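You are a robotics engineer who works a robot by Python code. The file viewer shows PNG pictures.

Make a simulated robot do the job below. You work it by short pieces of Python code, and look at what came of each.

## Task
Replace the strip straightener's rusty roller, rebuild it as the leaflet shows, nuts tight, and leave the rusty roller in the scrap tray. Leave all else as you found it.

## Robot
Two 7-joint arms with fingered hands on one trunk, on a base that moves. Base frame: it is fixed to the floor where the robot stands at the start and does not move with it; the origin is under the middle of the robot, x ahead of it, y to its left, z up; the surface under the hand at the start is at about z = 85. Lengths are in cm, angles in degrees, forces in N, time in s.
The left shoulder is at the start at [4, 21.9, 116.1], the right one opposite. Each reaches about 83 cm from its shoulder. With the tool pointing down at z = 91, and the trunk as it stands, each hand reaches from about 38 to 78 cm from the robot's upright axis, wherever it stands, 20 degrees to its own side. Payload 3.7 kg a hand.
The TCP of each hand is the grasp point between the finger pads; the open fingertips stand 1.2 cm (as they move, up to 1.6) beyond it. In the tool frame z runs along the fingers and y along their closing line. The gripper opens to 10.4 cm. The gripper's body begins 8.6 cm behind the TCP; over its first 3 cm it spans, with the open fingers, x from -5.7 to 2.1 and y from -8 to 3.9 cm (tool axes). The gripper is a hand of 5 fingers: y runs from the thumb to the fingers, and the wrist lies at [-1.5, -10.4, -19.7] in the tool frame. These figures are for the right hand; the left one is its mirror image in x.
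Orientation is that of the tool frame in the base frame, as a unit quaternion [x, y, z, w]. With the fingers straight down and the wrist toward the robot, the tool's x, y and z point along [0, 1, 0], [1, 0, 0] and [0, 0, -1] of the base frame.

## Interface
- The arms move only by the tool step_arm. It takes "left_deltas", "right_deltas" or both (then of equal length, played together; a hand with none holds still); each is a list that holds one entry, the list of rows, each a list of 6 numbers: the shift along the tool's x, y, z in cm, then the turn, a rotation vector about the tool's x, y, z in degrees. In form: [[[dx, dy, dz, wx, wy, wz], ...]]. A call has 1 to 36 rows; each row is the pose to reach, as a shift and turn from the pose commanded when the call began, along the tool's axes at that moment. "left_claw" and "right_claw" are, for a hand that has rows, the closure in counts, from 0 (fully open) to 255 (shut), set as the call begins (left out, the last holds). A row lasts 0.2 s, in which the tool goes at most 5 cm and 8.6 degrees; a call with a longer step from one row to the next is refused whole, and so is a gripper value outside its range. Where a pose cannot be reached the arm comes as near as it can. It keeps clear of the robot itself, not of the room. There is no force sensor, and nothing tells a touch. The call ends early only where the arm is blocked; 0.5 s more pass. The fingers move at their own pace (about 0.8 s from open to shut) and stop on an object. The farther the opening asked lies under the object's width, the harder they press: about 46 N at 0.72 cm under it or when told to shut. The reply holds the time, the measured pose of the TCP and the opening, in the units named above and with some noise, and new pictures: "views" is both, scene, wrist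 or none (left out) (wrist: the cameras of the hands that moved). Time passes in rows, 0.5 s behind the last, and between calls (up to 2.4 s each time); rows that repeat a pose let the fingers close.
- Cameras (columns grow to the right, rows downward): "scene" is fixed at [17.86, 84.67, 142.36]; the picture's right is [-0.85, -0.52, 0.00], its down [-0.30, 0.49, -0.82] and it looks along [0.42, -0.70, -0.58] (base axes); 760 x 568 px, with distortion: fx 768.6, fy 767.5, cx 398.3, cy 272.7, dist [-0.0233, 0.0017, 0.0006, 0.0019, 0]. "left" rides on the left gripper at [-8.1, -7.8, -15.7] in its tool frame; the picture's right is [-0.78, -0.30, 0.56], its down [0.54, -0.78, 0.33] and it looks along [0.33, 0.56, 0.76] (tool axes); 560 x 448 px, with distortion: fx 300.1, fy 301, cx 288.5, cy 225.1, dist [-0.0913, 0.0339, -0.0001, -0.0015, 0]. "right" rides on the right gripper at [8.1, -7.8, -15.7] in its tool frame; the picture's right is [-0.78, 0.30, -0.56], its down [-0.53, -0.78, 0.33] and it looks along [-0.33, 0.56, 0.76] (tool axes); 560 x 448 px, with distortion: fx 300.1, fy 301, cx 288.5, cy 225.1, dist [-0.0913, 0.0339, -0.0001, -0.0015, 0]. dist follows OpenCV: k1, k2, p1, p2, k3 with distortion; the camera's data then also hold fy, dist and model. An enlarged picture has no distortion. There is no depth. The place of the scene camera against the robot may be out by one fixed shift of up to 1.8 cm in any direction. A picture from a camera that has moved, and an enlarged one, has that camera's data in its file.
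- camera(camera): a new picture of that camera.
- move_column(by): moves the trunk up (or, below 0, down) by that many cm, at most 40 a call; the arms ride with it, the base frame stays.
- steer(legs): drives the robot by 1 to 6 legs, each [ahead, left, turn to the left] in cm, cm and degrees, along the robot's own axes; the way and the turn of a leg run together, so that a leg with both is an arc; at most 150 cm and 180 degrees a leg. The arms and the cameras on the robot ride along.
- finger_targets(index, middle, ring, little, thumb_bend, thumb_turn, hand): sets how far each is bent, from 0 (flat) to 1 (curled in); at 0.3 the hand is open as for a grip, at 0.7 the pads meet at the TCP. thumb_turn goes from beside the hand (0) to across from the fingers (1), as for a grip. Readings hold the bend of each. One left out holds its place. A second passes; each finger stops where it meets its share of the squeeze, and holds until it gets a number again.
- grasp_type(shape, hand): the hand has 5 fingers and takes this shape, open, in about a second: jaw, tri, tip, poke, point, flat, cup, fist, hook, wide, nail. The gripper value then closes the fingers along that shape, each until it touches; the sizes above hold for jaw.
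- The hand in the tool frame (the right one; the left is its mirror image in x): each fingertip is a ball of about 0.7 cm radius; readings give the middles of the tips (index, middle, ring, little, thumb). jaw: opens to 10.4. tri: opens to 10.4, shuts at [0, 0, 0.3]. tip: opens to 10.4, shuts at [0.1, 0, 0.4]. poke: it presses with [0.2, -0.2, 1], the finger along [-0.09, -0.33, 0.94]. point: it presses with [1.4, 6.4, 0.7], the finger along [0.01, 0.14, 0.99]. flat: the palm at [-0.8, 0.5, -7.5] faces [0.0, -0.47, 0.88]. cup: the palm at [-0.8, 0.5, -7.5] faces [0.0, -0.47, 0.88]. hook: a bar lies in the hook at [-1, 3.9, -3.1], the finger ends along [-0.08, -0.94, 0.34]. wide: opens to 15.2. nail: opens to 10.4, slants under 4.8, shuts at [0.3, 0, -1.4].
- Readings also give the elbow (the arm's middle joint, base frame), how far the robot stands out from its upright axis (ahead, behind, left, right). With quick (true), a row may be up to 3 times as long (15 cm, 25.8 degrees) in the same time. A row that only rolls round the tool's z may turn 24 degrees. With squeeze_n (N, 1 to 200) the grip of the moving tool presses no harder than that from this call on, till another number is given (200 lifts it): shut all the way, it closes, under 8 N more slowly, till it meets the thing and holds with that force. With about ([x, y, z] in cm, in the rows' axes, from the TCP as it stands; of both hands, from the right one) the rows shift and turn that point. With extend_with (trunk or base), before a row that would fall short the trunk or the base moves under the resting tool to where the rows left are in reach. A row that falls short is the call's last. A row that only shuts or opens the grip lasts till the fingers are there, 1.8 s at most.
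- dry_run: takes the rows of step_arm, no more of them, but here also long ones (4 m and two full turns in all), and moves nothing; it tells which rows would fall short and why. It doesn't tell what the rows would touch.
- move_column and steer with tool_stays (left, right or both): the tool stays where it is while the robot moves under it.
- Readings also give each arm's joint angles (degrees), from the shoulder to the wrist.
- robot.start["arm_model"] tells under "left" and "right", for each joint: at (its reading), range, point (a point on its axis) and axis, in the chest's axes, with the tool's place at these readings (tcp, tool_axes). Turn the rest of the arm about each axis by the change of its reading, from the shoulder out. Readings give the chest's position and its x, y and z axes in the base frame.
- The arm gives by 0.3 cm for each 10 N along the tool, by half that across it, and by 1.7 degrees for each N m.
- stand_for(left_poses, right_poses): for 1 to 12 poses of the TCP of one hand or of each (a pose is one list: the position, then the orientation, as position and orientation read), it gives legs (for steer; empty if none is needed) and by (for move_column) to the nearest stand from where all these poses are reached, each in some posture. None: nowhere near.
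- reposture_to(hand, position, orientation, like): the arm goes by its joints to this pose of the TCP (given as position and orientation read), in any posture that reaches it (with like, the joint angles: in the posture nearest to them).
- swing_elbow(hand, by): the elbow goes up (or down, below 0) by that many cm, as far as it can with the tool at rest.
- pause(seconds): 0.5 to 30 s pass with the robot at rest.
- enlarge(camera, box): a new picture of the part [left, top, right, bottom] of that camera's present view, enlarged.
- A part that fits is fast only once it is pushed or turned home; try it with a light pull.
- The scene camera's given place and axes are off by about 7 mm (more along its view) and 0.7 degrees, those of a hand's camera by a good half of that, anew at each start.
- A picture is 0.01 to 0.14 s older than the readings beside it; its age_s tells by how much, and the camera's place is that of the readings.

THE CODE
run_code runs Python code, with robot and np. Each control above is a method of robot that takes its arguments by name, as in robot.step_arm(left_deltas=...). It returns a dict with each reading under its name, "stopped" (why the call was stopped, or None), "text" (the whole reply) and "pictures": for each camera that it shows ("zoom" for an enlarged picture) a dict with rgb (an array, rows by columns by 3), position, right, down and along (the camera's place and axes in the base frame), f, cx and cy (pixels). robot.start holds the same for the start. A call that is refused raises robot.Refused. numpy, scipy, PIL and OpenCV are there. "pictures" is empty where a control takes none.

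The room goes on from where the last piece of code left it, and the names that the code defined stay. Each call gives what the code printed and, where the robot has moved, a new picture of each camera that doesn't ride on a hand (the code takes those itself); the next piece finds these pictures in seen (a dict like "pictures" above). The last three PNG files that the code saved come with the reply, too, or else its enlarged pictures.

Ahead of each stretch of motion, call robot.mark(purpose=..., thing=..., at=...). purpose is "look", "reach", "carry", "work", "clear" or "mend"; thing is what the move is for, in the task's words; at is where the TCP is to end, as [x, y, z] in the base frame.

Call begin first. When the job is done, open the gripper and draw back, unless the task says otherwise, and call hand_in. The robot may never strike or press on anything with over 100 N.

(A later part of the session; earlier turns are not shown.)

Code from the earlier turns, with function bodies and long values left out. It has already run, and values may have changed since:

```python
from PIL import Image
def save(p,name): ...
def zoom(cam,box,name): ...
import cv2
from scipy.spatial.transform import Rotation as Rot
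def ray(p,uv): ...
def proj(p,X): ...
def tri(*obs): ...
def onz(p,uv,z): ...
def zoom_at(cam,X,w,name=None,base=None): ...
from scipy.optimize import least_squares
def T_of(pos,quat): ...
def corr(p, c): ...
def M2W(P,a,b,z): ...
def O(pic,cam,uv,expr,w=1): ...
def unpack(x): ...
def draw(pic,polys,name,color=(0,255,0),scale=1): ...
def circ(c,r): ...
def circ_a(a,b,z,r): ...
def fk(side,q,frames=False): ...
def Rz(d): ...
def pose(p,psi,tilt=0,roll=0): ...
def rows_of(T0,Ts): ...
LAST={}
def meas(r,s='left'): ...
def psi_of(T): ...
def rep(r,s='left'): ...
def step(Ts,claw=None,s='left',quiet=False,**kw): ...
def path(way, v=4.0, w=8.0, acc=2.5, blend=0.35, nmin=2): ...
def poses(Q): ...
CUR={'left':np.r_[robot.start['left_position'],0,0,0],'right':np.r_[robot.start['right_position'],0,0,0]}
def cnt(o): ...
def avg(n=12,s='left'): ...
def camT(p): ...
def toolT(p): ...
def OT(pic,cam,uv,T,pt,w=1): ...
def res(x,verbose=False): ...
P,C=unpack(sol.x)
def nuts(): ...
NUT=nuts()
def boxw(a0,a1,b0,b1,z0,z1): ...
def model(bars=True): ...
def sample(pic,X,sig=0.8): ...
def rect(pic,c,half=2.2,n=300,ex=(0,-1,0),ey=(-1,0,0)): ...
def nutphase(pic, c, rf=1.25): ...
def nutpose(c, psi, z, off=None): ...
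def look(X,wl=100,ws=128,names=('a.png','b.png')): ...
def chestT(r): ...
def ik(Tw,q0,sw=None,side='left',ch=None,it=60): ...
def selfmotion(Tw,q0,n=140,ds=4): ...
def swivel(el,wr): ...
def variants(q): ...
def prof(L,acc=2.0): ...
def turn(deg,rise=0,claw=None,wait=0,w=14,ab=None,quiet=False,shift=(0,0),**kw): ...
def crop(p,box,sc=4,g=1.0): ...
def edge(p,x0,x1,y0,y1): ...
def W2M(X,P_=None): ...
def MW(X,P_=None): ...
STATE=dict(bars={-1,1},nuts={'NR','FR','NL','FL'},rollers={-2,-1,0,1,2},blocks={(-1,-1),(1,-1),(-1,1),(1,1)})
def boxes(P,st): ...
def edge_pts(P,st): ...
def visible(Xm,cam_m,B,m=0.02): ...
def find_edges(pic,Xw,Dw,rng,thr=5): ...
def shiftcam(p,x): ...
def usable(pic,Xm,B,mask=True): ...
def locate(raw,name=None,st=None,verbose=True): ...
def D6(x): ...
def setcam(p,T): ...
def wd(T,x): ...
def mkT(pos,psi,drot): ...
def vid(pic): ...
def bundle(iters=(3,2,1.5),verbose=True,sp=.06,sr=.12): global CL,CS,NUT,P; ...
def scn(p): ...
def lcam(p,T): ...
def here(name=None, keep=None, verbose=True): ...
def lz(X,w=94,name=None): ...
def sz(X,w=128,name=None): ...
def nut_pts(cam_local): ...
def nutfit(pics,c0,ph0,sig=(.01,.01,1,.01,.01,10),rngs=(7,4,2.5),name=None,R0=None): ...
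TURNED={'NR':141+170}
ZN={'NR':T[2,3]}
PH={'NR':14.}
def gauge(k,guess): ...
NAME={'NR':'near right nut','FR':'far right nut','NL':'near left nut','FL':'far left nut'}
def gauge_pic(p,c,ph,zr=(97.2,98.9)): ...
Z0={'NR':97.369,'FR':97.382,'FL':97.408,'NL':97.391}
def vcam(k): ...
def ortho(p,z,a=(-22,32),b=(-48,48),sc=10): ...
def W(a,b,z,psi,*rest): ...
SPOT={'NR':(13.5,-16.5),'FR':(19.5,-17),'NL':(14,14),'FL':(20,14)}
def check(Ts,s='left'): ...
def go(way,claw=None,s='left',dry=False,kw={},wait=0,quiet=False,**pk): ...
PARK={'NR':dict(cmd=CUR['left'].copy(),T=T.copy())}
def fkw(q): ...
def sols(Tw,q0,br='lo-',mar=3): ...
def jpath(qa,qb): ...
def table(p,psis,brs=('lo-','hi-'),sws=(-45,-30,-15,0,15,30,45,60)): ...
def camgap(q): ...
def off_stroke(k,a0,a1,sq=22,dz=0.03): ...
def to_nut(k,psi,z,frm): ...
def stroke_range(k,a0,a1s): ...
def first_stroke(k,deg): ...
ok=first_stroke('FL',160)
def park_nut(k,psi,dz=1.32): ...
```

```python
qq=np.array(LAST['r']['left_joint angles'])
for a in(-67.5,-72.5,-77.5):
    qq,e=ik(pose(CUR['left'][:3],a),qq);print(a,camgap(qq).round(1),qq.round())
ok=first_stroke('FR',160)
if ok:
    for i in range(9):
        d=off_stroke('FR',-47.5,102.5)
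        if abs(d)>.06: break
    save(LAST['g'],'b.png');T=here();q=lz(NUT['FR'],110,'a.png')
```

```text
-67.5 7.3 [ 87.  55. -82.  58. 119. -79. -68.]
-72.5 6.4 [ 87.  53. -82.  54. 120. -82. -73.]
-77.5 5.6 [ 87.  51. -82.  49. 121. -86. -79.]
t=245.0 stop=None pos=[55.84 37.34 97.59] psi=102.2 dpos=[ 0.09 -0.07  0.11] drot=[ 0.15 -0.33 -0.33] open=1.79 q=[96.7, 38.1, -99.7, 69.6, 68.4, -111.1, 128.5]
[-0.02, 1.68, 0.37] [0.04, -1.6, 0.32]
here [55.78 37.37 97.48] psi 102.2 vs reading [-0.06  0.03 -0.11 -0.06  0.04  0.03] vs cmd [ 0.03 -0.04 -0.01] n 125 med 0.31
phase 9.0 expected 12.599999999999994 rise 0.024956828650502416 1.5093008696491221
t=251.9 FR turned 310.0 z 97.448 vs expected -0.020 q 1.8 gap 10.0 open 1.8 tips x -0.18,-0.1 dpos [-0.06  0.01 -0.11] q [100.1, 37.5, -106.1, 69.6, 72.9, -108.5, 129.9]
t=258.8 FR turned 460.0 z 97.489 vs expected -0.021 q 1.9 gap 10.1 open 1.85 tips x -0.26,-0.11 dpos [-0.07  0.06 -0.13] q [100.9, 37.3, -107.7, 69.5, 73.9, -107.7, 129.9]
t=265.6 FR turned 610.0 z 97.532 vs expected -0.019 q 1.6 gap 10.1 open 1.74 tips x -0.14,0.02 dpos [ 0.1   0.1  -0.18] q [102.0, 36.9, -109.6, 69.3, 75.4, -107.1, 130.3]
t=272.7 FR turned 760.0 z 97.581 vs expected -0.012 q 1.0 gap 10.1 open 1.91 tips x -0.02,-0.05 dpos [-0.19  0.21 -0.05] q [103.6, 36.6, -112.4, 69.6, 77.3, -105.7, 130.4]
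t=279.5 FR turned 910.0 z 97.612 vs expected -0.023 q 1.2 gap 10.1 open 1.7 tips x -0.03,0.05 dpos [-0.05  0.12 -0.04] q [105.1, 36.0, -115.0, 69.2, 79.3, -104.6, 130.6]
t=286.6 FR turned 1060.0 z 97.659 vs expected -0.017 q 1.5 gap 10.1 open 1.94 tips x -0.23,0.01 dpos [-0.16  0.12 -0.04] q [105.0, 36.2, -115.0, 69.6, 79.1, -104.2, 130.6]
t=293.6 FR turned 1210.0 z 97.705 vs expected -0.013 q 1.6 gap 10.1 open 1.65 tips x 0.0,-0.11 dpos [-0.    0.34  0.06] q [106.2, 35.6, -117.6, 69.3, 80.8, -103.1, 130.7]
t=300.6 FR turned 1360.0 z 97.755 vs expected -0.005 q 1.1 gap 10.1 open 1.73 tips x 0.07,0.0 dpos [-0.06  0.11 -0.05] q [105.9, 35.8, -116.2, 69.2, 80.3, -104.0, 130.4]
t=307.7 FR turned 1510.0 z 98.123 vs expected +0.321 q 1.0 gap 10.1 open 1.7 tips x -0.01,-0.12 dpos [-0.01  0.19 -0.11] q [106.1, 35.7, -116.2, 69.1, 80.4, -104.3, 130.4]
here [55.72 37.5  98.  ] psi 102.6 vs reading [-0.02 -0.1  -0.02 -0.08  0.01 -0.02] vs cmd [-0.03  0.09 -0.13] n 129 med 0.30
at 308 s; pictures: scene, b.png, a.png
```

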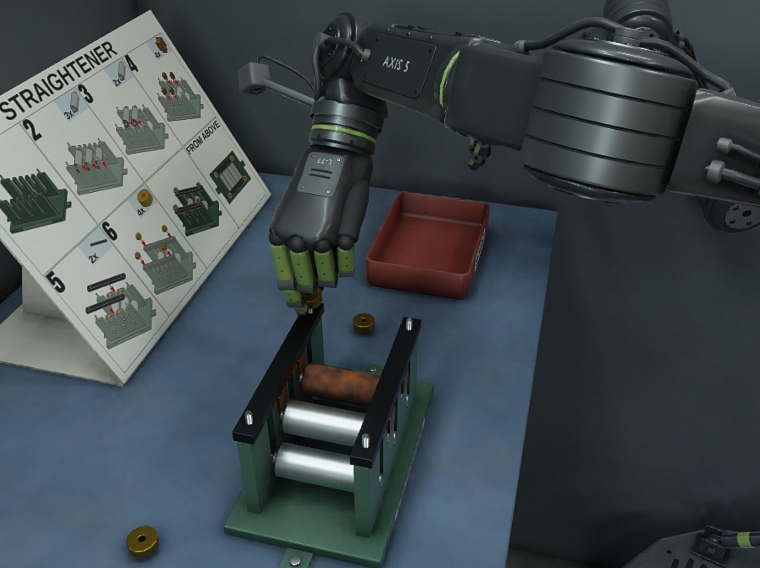

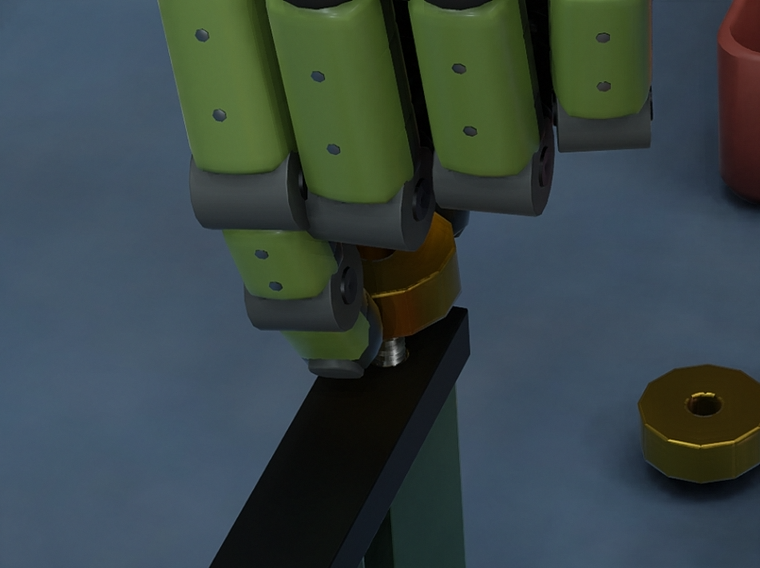

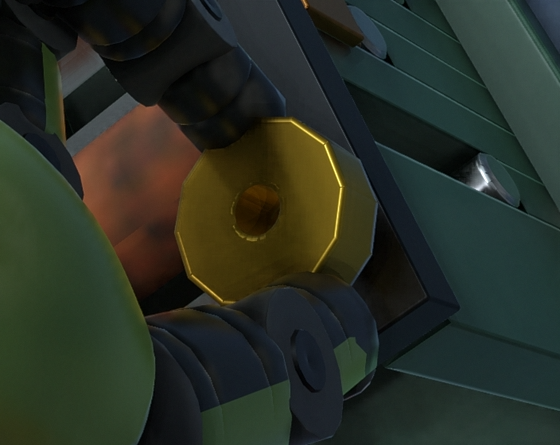

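```python
r=park_nut('FR',12.5,1.30)
```

```text
t=311.5 stop=None pos=[66.17 29.63 86.44] psi=12.8 dpos=[ 0.   -0.08  0.03] drot=[-0.25  0.05  0.25] open=1.67 q=[92.8, 37.7, -115.4, 68.3, 67.4, -44.4, 60.2]
here [66.17 29.63 86.44] psi 12.8 vs reading [0. 0. 0. 0. 0. 0.] vs cmd [ 0.   -0.08  0.03] n 0 med 0.00
at 311 s; pictures: scene, a.png
```

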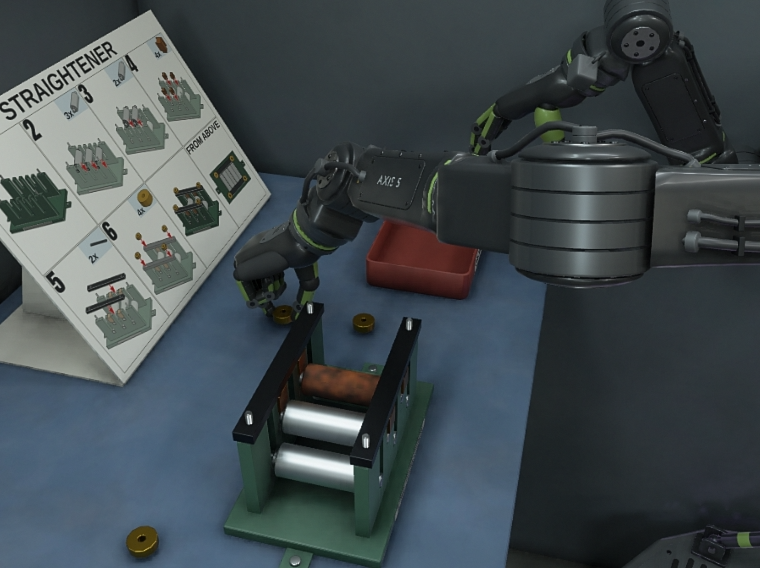

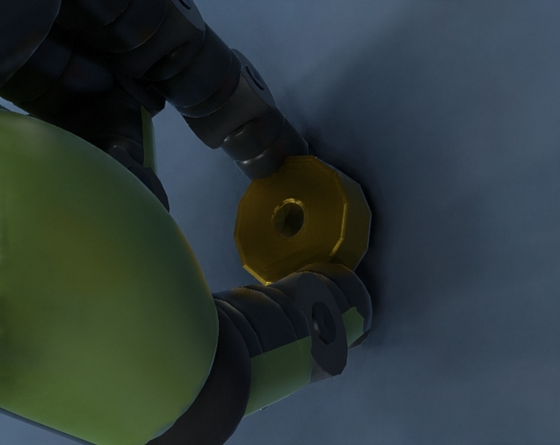

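```python
YAW=P['yaw'];c=CUR['left']
robot.mark(purpose='reach',thing='far bar',at=list(M2W(P,P['A'],0,96.13)))
r=go([[c[0],c[1],101,c[3]],W(P['A'],0,101,YAW)],claw=cnt(3.9),wait=1,v=4,acc=3,blend=.45)
T=here(keep='7')
r=robot.grasp_type(shape='tri',hand='left');LAST['r']=r
r=go([W(P['A'],0,96.15,YAW)],claw=cnt(3.8),v=1.5,acc=2);print(r['left_fingertips'])
T=here();X=M2W(P,P['A'],0,96);q=lz(X,200);draw(q,model(),'a.png');s=sz(X,190,'b.png');print(W2M(T[:3,3]))
```

```text
t=314.8 stop=None pos=[ 53.58  44.67 100.9 ] psi=17.2 dpos=[ 0.1   0.1  -0.16] drot=[-0.07 -0.09 -0.37] open=3.98 q=[113.8, 72.1, -111.6, 94.8, 71.9, -62.2, 44.9]
here [ 53.58  44.63 100.82] psi 17.4 vs reading [ 0.   -0.04 -0.08 -0.12 -0.03  0.17] vs cmd [ 0.11  0.07 -0.24] n 130 med 0.44
t=317.4 stop=None pos=[53.58 44.64 96.16] psi=17.4 dpos=[ 0.1   0.07 -0.05] drot=[ 0.02 -0.16 -0.21] open=3.57 q=[112.1, 71.8, -117.6, 95.3, 68.8, -55.5, 49.0]
[[-0.8, 2.47, 0.38], [0.89, 2.55, 0.38], [2.5, -0.67, -5.58], [3.56, -0.77, -6.14], [-0.03, -2.34, 0.13]]
here [53.6  44.6  96.01] psi 17.4 vs reading [ 0.02 -0.04 -0.15 -0.04  0.01  0.03] vs cmd [ 0.12  0.04 -0.2 ] n 98 med 0.40
[[ 5.02 -0.03 96.01]]
at 317 s; pictures: scene, a.png, b.png
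```

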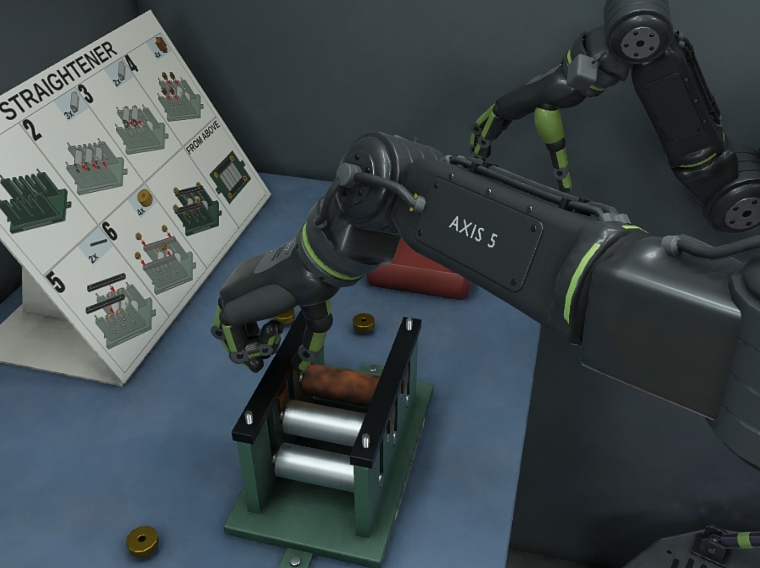

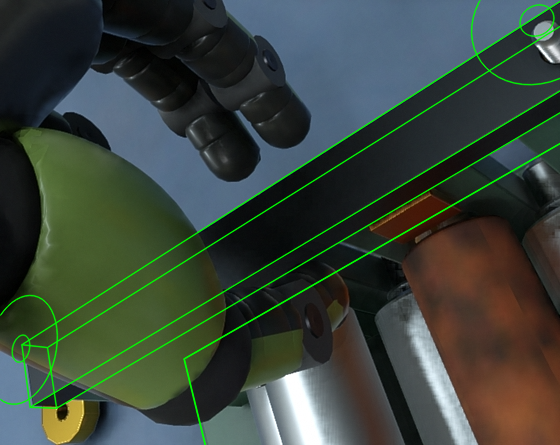

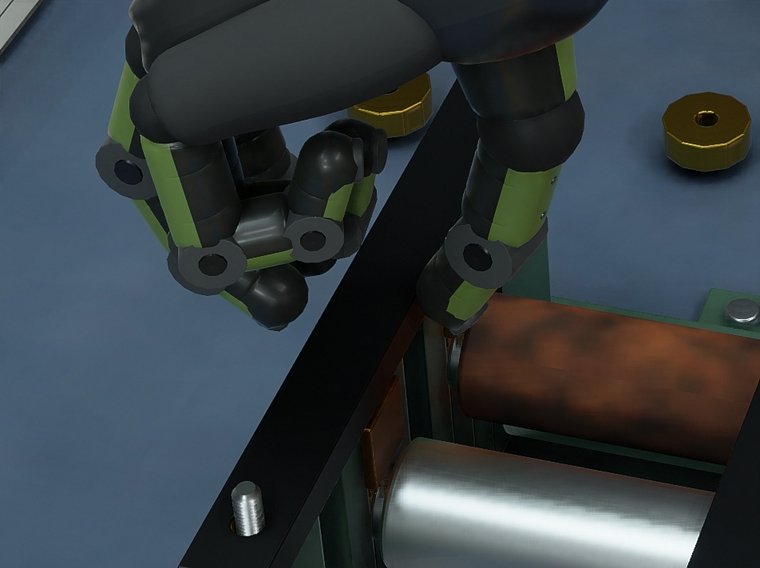

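```python
X,e=tri((s,(277,298)),(q,(229,155)));print('middle',W2M(X),e)
X,e=tri((s,(446,296)),(q,(322,292)));print('thumb',W2M(X),e)
ft=np.array(LAST['r']['left_fingertips']);print(W2M(ft@T[:3,:3].T+T[:3,3]))
ims=[]
for k in('NR','NL','FL'):
    p=sz(NUT[k]-[0,0,.9],100);ims.append(draw(p,[circ(NUT[k]-[0,0,.41],.17),circ(np.r_[NUT[k][:2],P['zbt']],.3)],'a.png')[134:434,230:530])
Image.fromarray(cv2.resize(np.hstack(ims),None,fx=1.5,fy=1.5,interpolation=cv2.INTER_CUBIC)).save('a.png')
```

```text
middle [[ 7.18  0.79 95.85]] [0.09387886024988036, 0.09387886024988636]
thumb [[ 3.22 -0.23 95.68]] [0.2984178979065428, 0.2984178979065532]
[[  7.48  -0.84  95.63]
 [  7.57   0.85  95.63]
 [  4.34   2.48 101.58]
 [  4.24   3.54 102.14]
 [  2.68  -0.05  95.87]]
at 317 s; pictures: a.png
```

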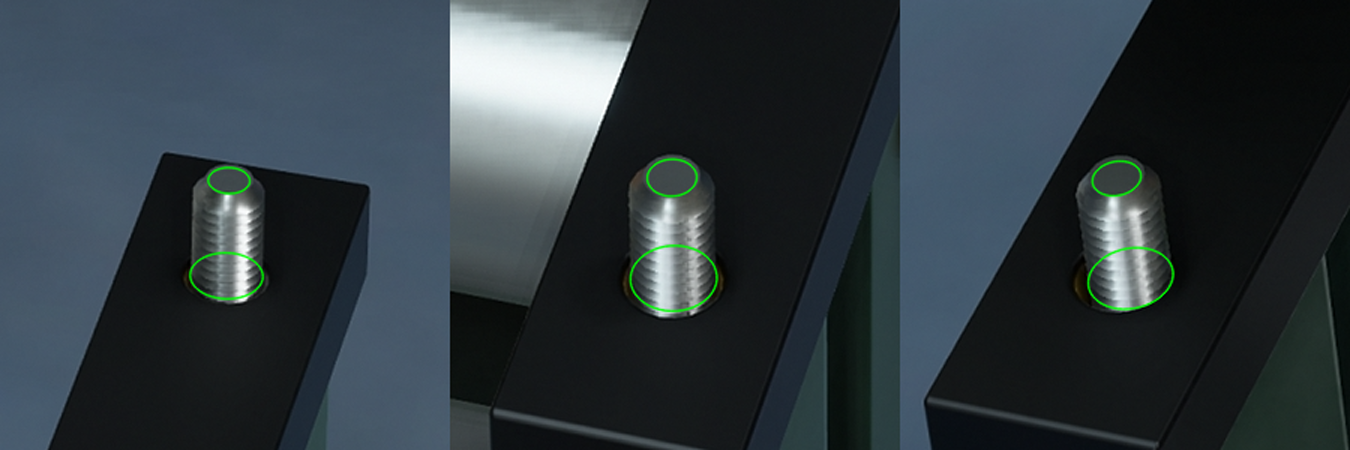

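```python
def dM(da,db,dz):
    return Rz(YAW)@np.array([da,db,dz],float)
def rel(da,db,dz,dpsi=0,base=None):
    c=CUR['left'] if base is None else np.array(list(base)+[0]*(6-len(base)));return [*(c[:3]+dM(da,db,dz)),c[3]+dpsi,c[4],c[5]]
robot.mark(purpose='carry',thing='far bar',at=list(M2W(P,15,-2,86.15)))
g=rel(-0.1,0,-0.03,0.15)
r=step([pose(g[:3],g[3])],claw=255,squeeze_n=25);CUR['left']=np.array(g);print(r['left_fingertips'])
T=here(keep='8');GRIP={'barF':dict(cmd=CUR['left'].copy(),T=T.copy())}
qg=lz(M2W(P,P['A'],-3,96),280);sg=sz(M2W(P,P['A'],0,96),250)
r=go([rel(0,0,3.0)],v=0.9,acc=2);print(r['left_fingertips'])
STATE['bars'].discard(1)
T=here();X=M2W(P,P['A'],0,97);q=lz(X,280,'a.png');s=sz(X,250,'b.png')
```

```text
t=318.1 stop=None pos=[53.36 44.61 96.22] psi=17.8 dpos=[-0.02  0.07  0.04] drot=[-0.16 -0.03  0.05] open=2.48 q=[112.1, 71.9, -117.5, 95.7, 68.5, -56.0, 49.7]
[[-0.94, 1.85, 0.44], [0.95, 1.75, 0.33], [2.5, -0.67, -5.58], [3.56, -0.77, -6.14], [0.09, -2.07, 0.32]]
here [53.4  44.6  96.15] psi 17.9 vs reading [ 0.04 -0.01 -0.07 -0.14 -0.09  0.05] vs cmd [ 0.01  0.06 -0.03] n 90 med 0.36
t=320.1 stop=None pos=[53.3  44.59 99.13] psi=17.7 dpos=[-0.08  0.05 -0.05] drot=[-0.16 -0.03 -0.04] open=1.26 q=[114.6, 72.2, -115.2, 95.8, 70.9, -60.2, 47.3]
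[[-0.8, 1.27, 0.39], [0.65, 1.48, 0.45], [2.57, -0.47, -6.56], [3.69, -0.57, -6.95], [-0.03, -1.28, 0.19]]
here [53.37 44.58 99.14] psi 18.0 vs reading [ 0.07 -0.01  0.01 -0.11 -0.09  0.25] vs cmd [-0.01  0.04 -0.04] n 97 med 0.51
at 320 s; pictures: scene, a.png, b.png
```

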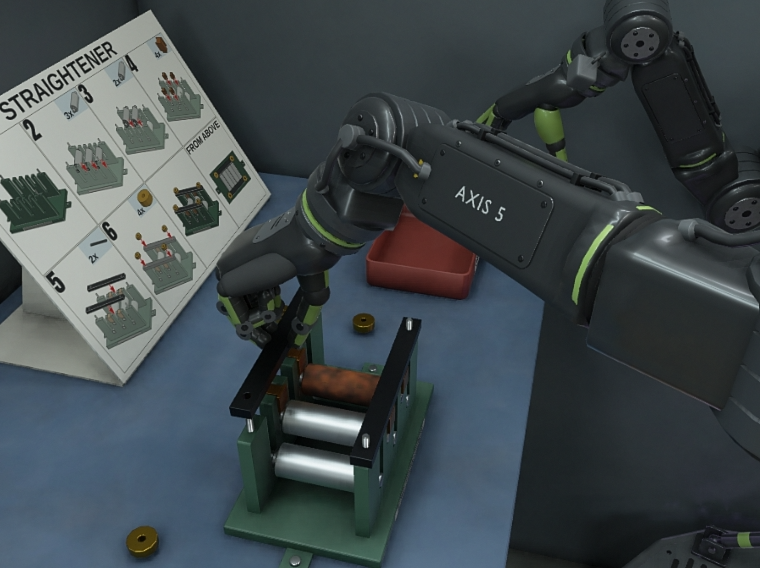

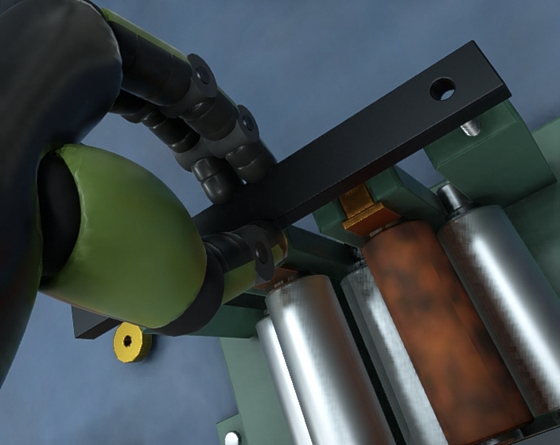

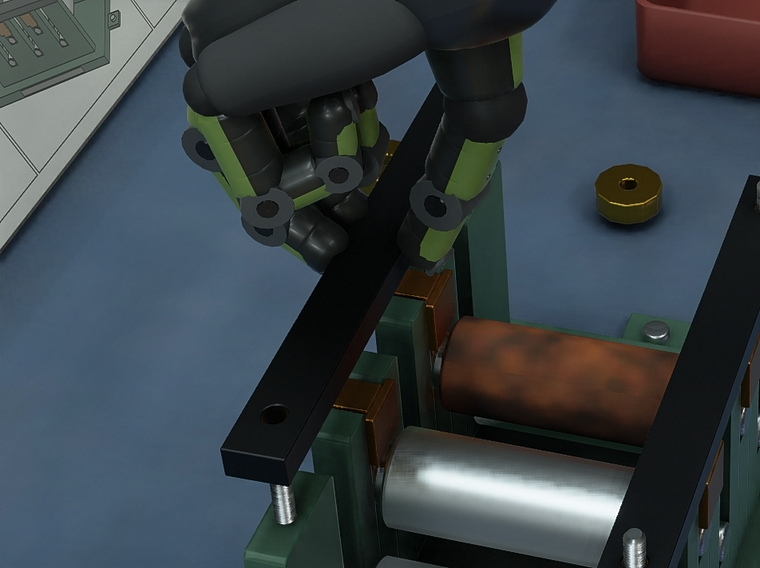

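```python
def box_pts(half,cam,N=(3,24,1)):
    X=[];D=[];half=np.array(half,float)
    for ax in range(3):
        o=[i for i in range(3) if i!=ax]
        for s0 in(-1,1):
            for s1 in(-1,1):
                f0=s0*cam[o[0]]>half[o[0]];f1=s1*cam[o[1]]>half[o[1]]
                if not(f0 or f1): continue
                for t in (np.arange(N[ax])+1)/(N[ax]+1):
                    x=np.zeros(3);x[ax]=(2*t-1)*half[ax];x[o[0]]=s0*half[o[0]];x[o[1]]=s1*half[o[1]];X.append(x);D.append(np.eye(3)[ax])
    return np.array(X),np.array(D)
def boxwire(T,h):
    f=lambda z:np.array([[-h[0],-h[1],z],[h[0],-h[1],z],[h[0],h[1],z],[-h[0],h[1],z],[-h[0],-h[1],z]])@T[:3,:3].T+T[:3,3]
    a,b=f(h[2]),f(-h[2]);return [a,b]+[[a[i],b[i]] for i in range(4)]
def Tm_(a,b,z,yaw=0):
    T=np.eye(4);T[:3,:3]=Rz(YAW+yaw);T[:3,3]=M2W(P,a,b,z);return T
def inM(T):
    return np.r_[W2M(T[:3,3])[0],np.degrees(Rot.from_matrix(Rz(-YAW)@T[:3,:3]).as_rotvec())]
def ptfit(T0,ob,sig=(.5,.5,.5,8,8,8)):
    f=lambda x:np.r_[np.concatenate([proj(p,(wd(T0,x)@np.r_[X,1])[:3])[0]-uv for p,uv,X in ob]),x/np.array(sig)]
    x=least_squares(f,np.zeros(6)).x;return wd(T0,x),f(x)[:-6].reshape(-1,2)
BH=np.array([P['bw'],P['bl'],(P['zbt']-P['zbb'])/2]);h=BH
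ob=[(s,(274,414),(0,7.5,h[2])),(s,(222,451),(h[0],h[1],h[2])),(s,(286,457),(-h[0],h[1],h[2])),(s,(288,486),(-h[0],h[1],-h[2])),(s,(225,477),(h[0],h[1],-h[2])),
    (q,(442,89),(0,-7.5,h[2])),(q,(473,40),(h[0],-h[1],h[2])),(q,(511,96),(-h[0],-h[1],-h[2])),(q,(75,337),(-h[0],h[1],h[2]))]
Tb,rs=ptfit(Tm_(P['A'],0,98.5),ob);print(inM(Tb),rs.round(1).tolist())
draw(q,boxwire(Tb,BH),'a.png');draw(s,boxwire(Tb,BH),'b.png')
print('bar in tool',(np.linalg.inv(T)@Tb).round(3))
```

```text
[ 4.86 -0.02 98.36  0.04  3.23  0.49] [[0.4, 0.9], [-1.8, -1.4], [-1.7, 1.8], [1.9, -0.7], [1.2, -1.0], [0.8, -0.6], [-0.9, 0.7], [-0.2, -0.0], [0.4, 0.3]]
bar in tool [[ 0.    1.   -0.01 -0.03]
 [ 1.   -0.    0.06  0.06]
 [ 0.06 -0.01 -1.    0.78]
 [ 0.    0.    0.    1.  ]]
at 320 s; pictures: a.png, b.png
```

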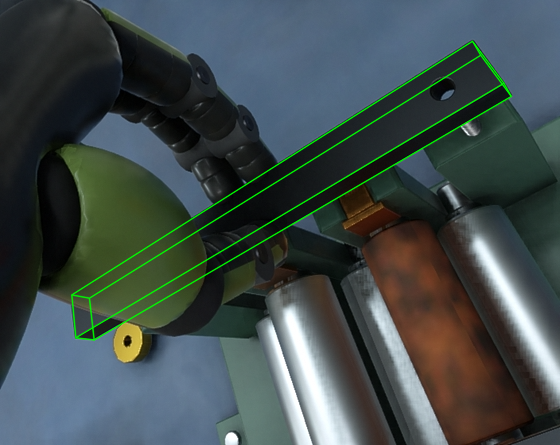

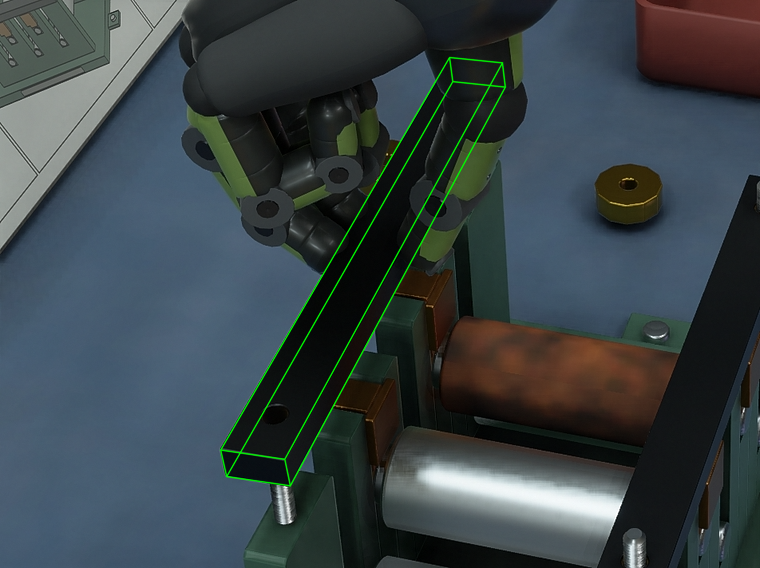

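```python
robot.mark(purpose='carry',thing='far bar',at=list(M2W(P,15.3,-1,86.3)))
r=go([W(15.3,-1,100.5,YAW+.15),W(15.3,-1,87.5,YAW+.15),W(15.3,-1,86.27,YAW+.15)],v=3,acc=3,blend=.3);print(r['left_fingertips'])
T=here();X=M2W(P,15.3,-1,86);q=lz(X,280,'a.png');s=sz(X,250,'b.png');PARK['barF']=dict(cmd=CUR['left'].copy(),T=T.copy())
```

```text
t=322.8 stop=None pos=[63.67 46.8  86.22] psi=17.7 dpos=[-0.02  0.04 -0.11] drot=[-0.16 -0.03 -0.04] open=1.26 q=[91.9, 51.4, -115.4, 59.4, 81.0, -37.6, 37.3]
[[-0.8, 1.27, 0.39], [0.65, 1.48, 0.45], [2.41, -0.5, -6.57], [3.69, -0.57, -6.95], [-0.03, -1.28, 0.19]]
here [63.76 46.8  86.21] psi 17.8 vs reading [ 0.09 -0.   -0.01  0.02 -0.03  0.09] vs cmd [ 0.07  0.04 -0.12] n 31 med 0.26
at 323 s; pictures: scene, a.png, b.png
```

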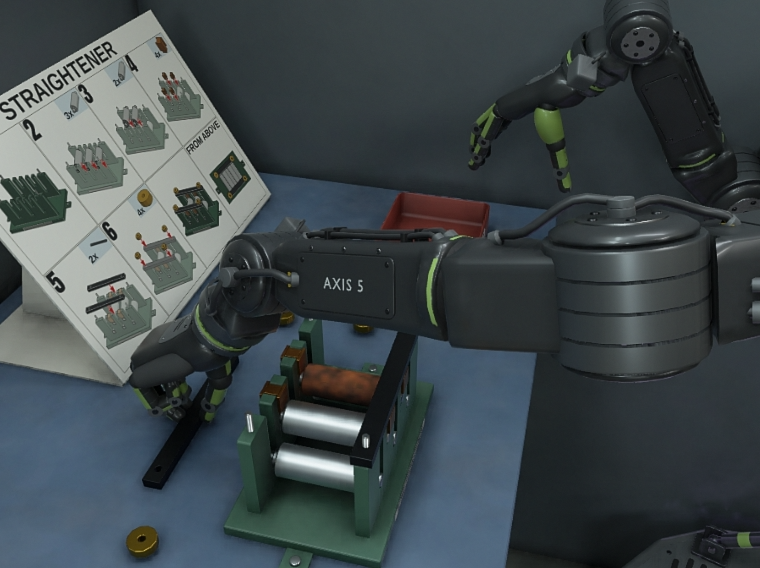

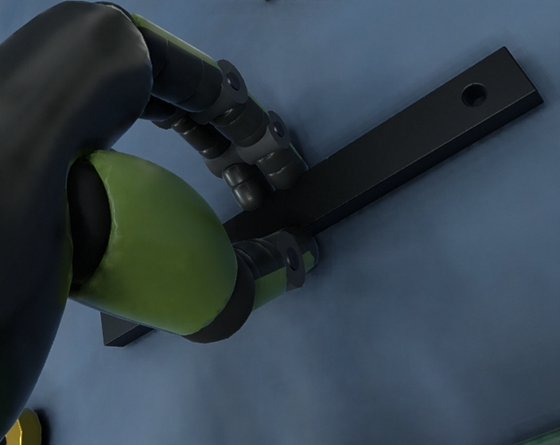

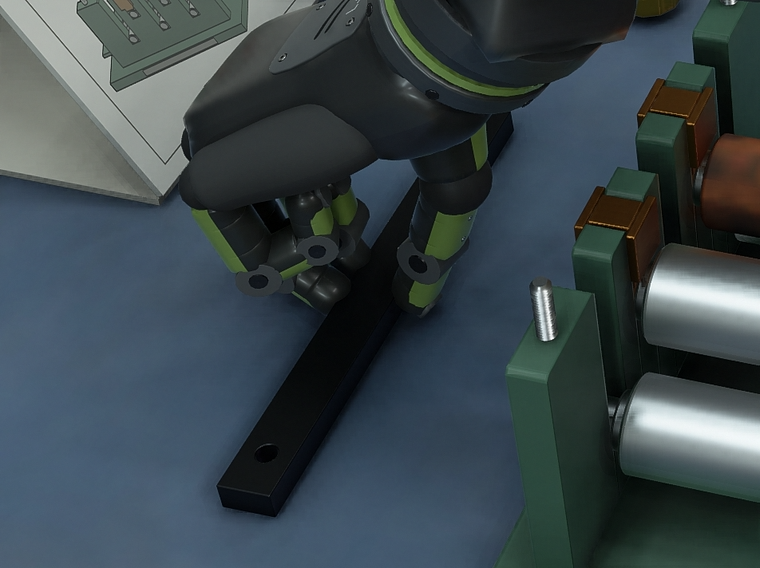

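```python
OFF=np.array([0.04,0.04,-0.08])
robot.mark(purpose='reach',thing='near bar',at=list(M2W(P,-P['A'],0,96.0)))
r=go([rel(0,0,14.5),W(-P['A'],0,100.8,YAW,-3),W(-P['A'],0,96.0,YAW,-3)],claw=cnt(3.6),wait=1,v=3.5,acc=3,blend=.45);print(r['left_fingertips'])
T=here();X=M2W(P,-P['A'],0,96);q=lz(X,280,'a.png');s=sz(X,190,'b.png');print(inM(T)[:3])
go([rel(0,0,3),W(-12.3,0,99.5,YAW,-3),W(-12.3,0,86.1,YAW,-3)],dry=True)
sbF=sz(M2W(P,15.3,-1,86),330,'c.png')
```

```text
t=327.0 stop=None pos=[44.12 41.76 95.9 ] psi=17.7 dpos=[ 0.03  0.17 -0.18] drot=[0.08 0.14 0.14] open=3.63 q=[111.4, 88.1, -113.7, 121.2, 55.6, -64.1, 59.2]
[[-0.86, 2.6, 0.42], [0.83, 2.45, 0.44], [2.47, -0.72, -5.62], [3.59, -0.8, -6.12], [0.02, -2.66, 0.3]]
here [44.16 41.75 95.82] psi 17.7 vs reading [ 0.04 -0.01 -0.08 -0.04 -0.05 -0.04] vs cmd [ 0.07  0.16 -0.26] n 115 med 0.32
[-4.84  0.1  95.82]
9 every row is in reach
at 327 s; pictures: scene, a.png, b.png, c.png
```

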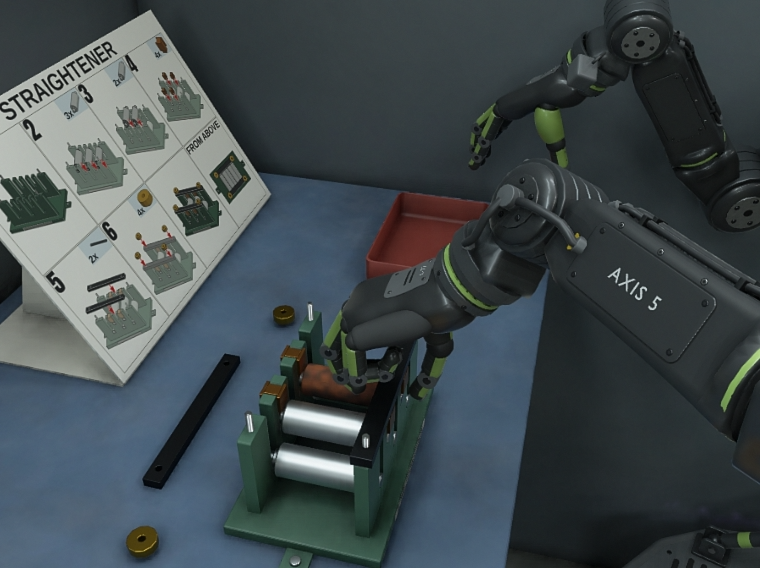

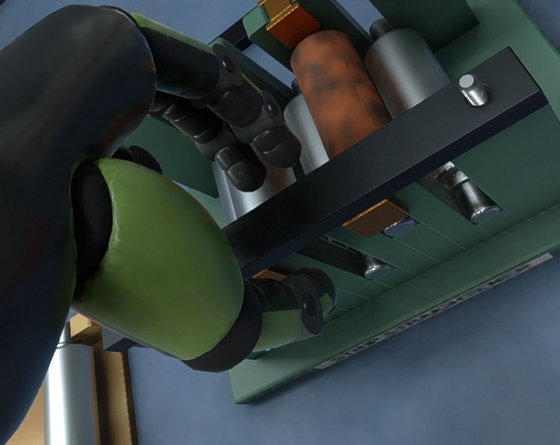

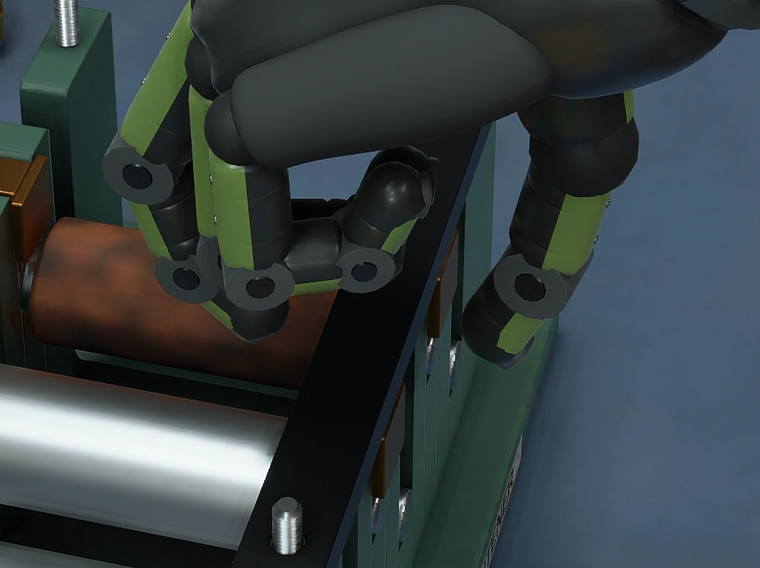

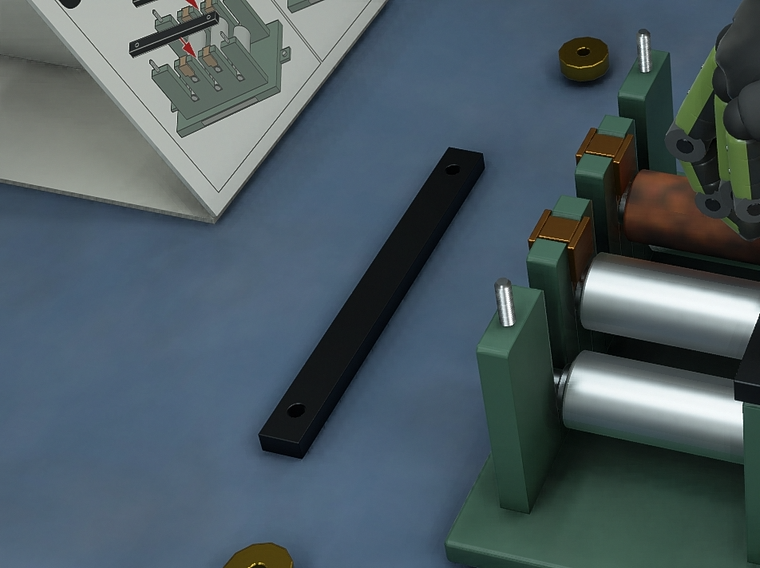

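```python
robot.mark(purpose='carry',thing='near bar',at=list(M2W(P,-12.3,0,86.2)))
def grip_lift(g,h,sq,v=0.9,nwait=4):
    Q=np.vstack([[g]*nwait,path([g,rel(0,0,h,base=g)],v=v,acc=2)]);ok,t=check(poses(Q));assert ok,t
    r=step(poses(Q),claw=255,squeeze_n=sq);CUR['left']=Q[-1].copy();print(r['left_fingertips']);return r
g=rel(-0.04,-0.1,0.15);GRIP['barN']=dict(cmd=np.array(g))
r=grip_lift(g,3.0,25)
STATE['bars'].discard(-1)
T=here();X=M2W(P,-P['A'],0,97);q=lz(X,280,'a.png');s=sz(X,250,'b.png')
```

```text
t=329.5 stop=None pos=[44.12 41.58 99.09] psi=17.8 dpos=[ 0.03  0.1  -0.14] drot=[0.02 0.05 0.14] open=0.34 q=[113.9, 88.0, -109.7, 121.3, 60.3, -68.9, 56.3]
[[-0.92, 0.71, 0.26], [0.85, 0.03, 0.02], [2.58, -0.51, -6.4], [3.71, -0.63, -7.06], [-0.26, 0.07, -0.19]]
here [44.11 41.58 99.01] psi 17.7 vs reading [-0.01  0.   -0.08 -0.03 -0.01 -0.03] vs cmd [ 0.03  0.1  -0.22] n 104 med 0.38
at 330 s; pictures: scene, a.png, b.png
```

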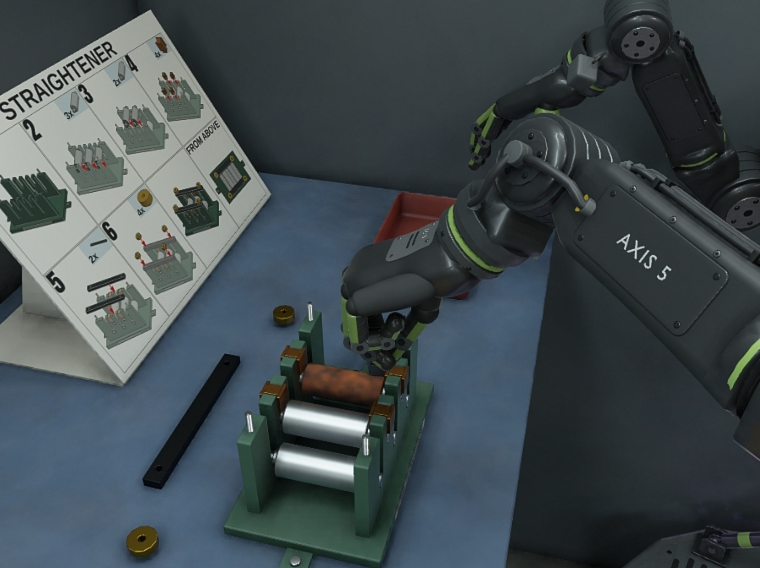

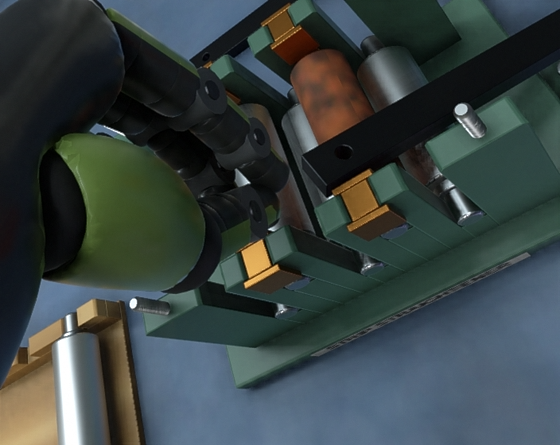

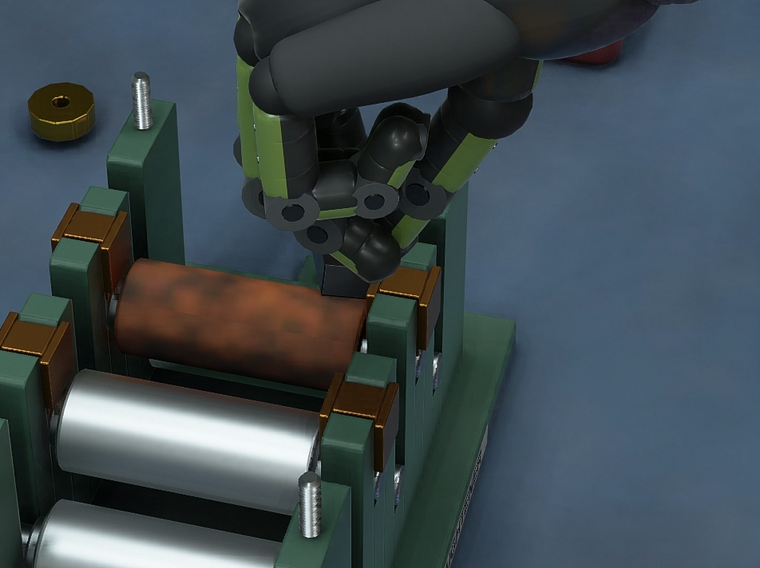

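```python
save(LAST['full'],'a.png')
q2=lz(M2W(P,-2.5,-12,88),220,'b.png');s2_=sz(M2W(P,-2,-12,88),200,'c.png')
```

```text
at 330 s; pictures: a.png, b.png, c.png
```

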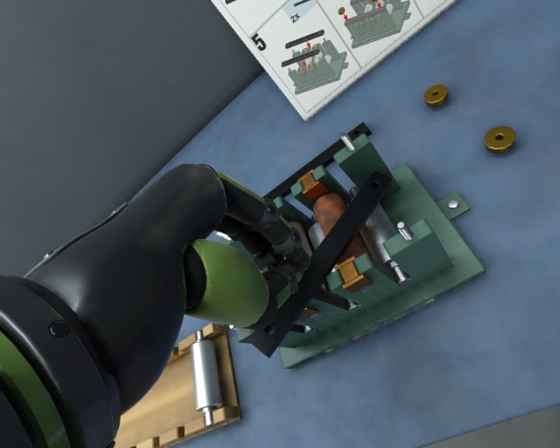

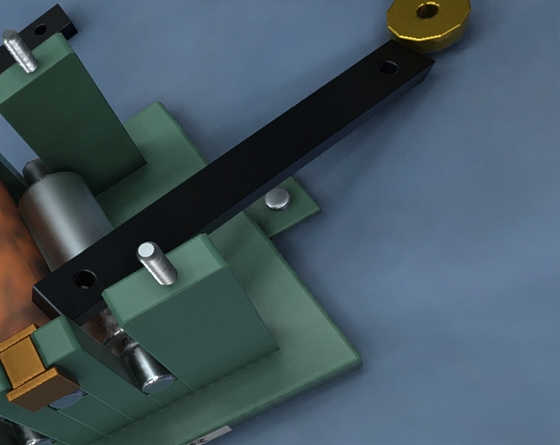

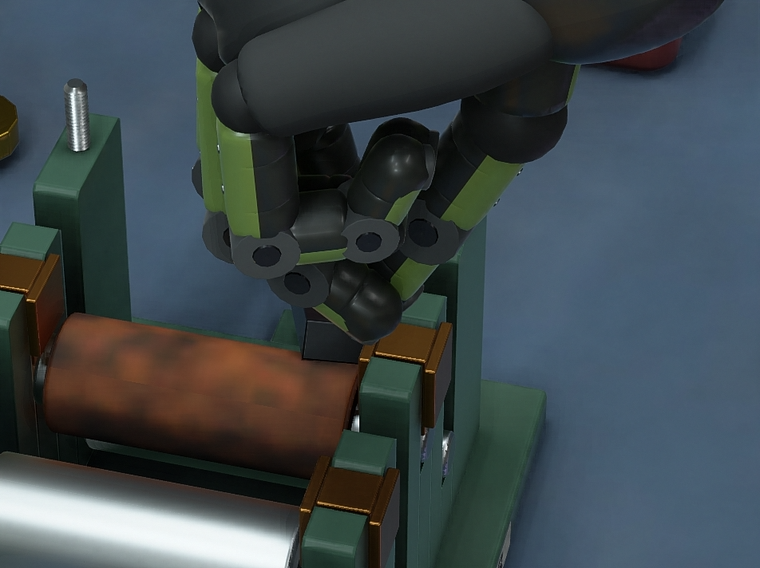

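```python
LAST['full']=robot.camera(camera='left')['pictures']['left'];save(LAST['full'],'a.png')
q2=lz(M2W(P,-1,-12,88),200,'b.png');s2_=sz(M2W(P,0,-12,88),200,'c.png')
```

```text
at 330 s; pictures: a.png, b.png, c.png
```

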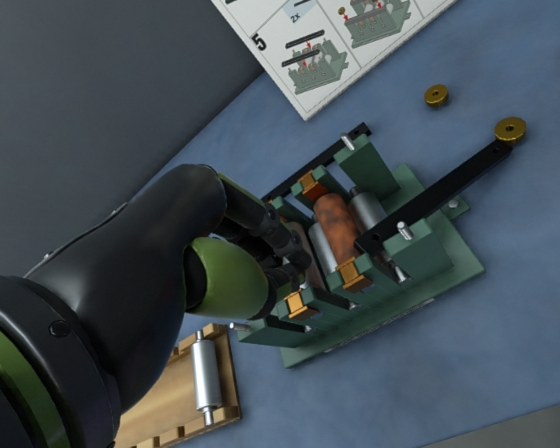

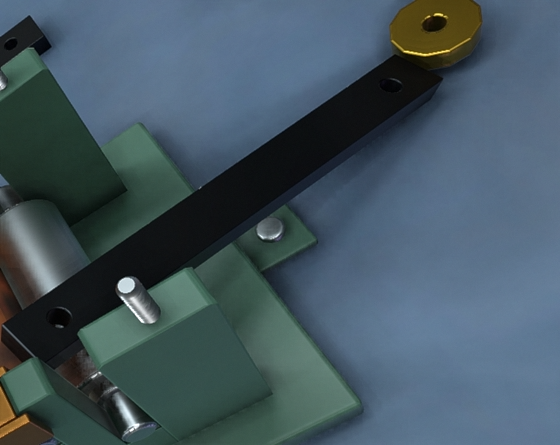

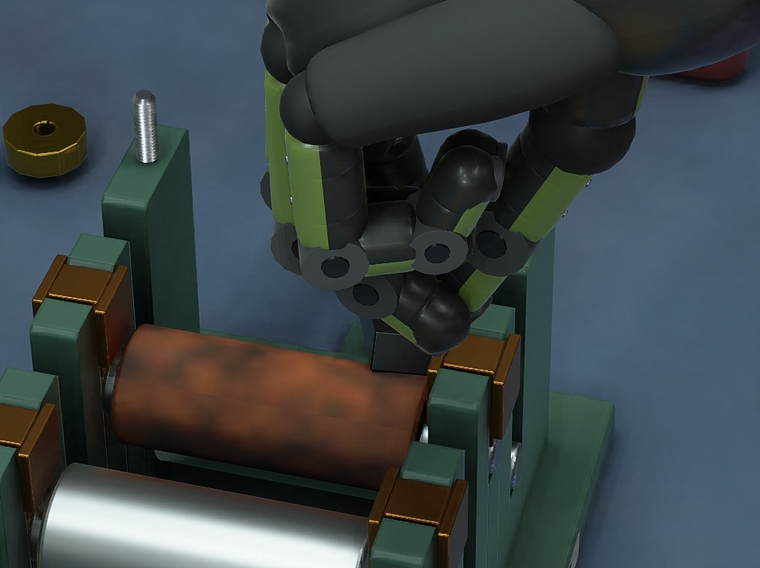

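```python
q3=lz(M2W(P,-3,-3.5,93.5),94,'a.png');q4=lz(M2W(P,2,-19,85.5),94,'b.png');s3_=sz(M2W(P,-3,-3.5,93.5),100,'c.png')
T0=Tm_(-.5,-11,89.5,20);T0[:3,:3]=T0[:3,:3]@Rot.from_euler('x',28,degrees=True).as_matrix()
ob=[(q2,(391,85),(0,-7.5,h[2])),(q2,(58,318),(0,7.5,h[2])),(q2,(395,55),(h[0],-h[1],h[2])),(q2,(443,78),(-h[0],-h[1],h[2])),(q2,(3,325),(h[0],h[1],h[2])),
    (s2_,(376,333),(h[0],h[1],h[2])),(s2_,(372,370),(h[0],h[1],-h[2]))]
Tb,rs=ptfit(T0,ob,sig=(3,3,3,20,20,20));print(inM(Tb),rs.round(1).tolist())
for e in(-1,1): print(W2M(np.array([[sa*h[0],e*h[1],-h[2]] for sa in(-1,1)])@Tb[:3,:3].T+Tb[:3,3]))
draw(q3,boxwire(Tb,BH),'a.png');draw(q4,boxwire(Tb,BH),'b.png');draw(s3_,boxwire(Tb,BH),'c.png')
```

```text
[ -0.38 -11.3   89.44  27.13  -5.74  16.92] [[-0.5, 0.7], [0.2, -1.5], [0.2, -1.4], [0.2, 0.8], [-1.6, -2.4], [2.0, 0.9], [0.5, 1.0]]
[[  1.51 -18.92  84.99]
 [  3.19 -18.47  85.28]]
[[-3.92 -3.7  92.78]
 [-2.24 -3.25 93.06]]
at 330 s; pictures: a.png, b.png, c.png
```

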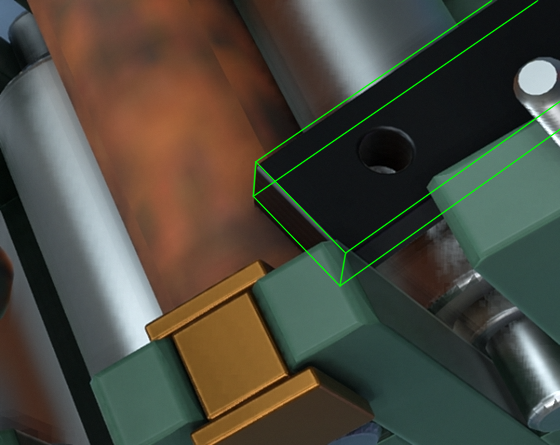

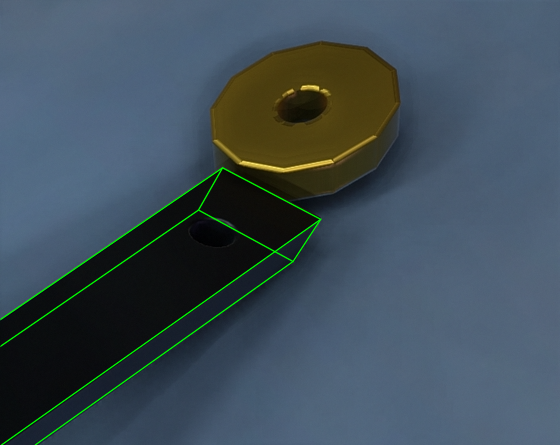

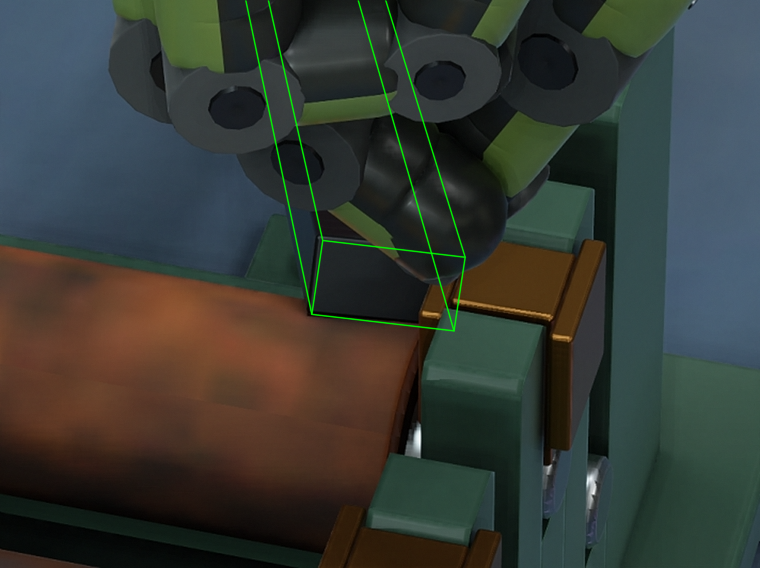

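```python
def par(T,psi0=0):
    f=lambda x:Rot.from_matrix(pose([0,0,0],*x)[:3,:3].T@T[:3,:3]).as_rotvec()
    return [*T[:3,3],*least_squares(f,[psi0,0,0]).x]
def bar_tool(zc,tilt=-3):
    # tool pose in the bar's frame, the bar's middle at tool z = zc
    T=pose([0,0,0],0,tilt);T[:3,3]=-T[:3,:3]@[0,0,zc];return T
def cmd_of(T,psi0=0):
    p=par(T,psi0);p[:3]=np.array(p[:3])-OFF;return p
Tg=Tb@bar_tool(0.45);print(par(Tg,36))
def back(T,d):
    T=T.copy();T[:3,3]-=T[:3,2]*d;return T
gh=cmd_of(back(Tg,3.2),36);g8=cmd_of(back(Tg,11.5),36)
way=[rel(1,-2,3),g8,gh]
go(way+[cmd_of(Tg,36)],dry=True)
robot.mark(purpose='mend',thing='near bar',at=list(Tg[:3,3]))
r=go(way,claw=cnt(4.0),v=3,acc=3,blend=.45);print(r['left_fingertips'])
T=here();X=Tb[:3,3];q=lz(X,330);draw(q,boxwire(Tb,BH),'a.png');s=sz(X,220);draw(s,boxwire(Tb,BH),'b.png');print((np.linalg.inv(T)@Tb).round(3))
```

```text
[np.float64(51.900753172258476), np.float64(32.01230530076402), np.float64(89.83923071726504), np.float64(37.25607516067525), np.float64(-13.420565349526845), np.float64(25.72625704082996)]
11 every row is in reach
t=332.7 stop=None pos=[52.22 30.46 92.77] psi=31.3 dpos=[0.13 0.01 0.05] drot=[-0.06  0.23  0.  ] open=3.87 q=[102.9, 36.7, -121.7, 103.9, 49.4, -97.2, 96.1]
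[[-0.88, 2.72, 0.36], [0.92, 2.72, 0.47], [2.53, -0.67, -5.51], [3.62, -0.85, -6.19], [0.01, -2.87, 0.33]]
here [52.13 30.41 92.78] psi 31.4 vs reading [-0.09 -0.05  0.01 -0.05  0.08  0.1 ] vs cmd [ 0.04 -0.04  0.06] n 98 med 0.38
[[ 0.    1.    0.   -0.01]
 [ 1.   -0.    0.05  0.03]
 [ 0.05  0.   -1.    3.81]
 [ 0.    0.    0.    1.  ]]
at 333 s; pictures: scene, a.png, b.png
```

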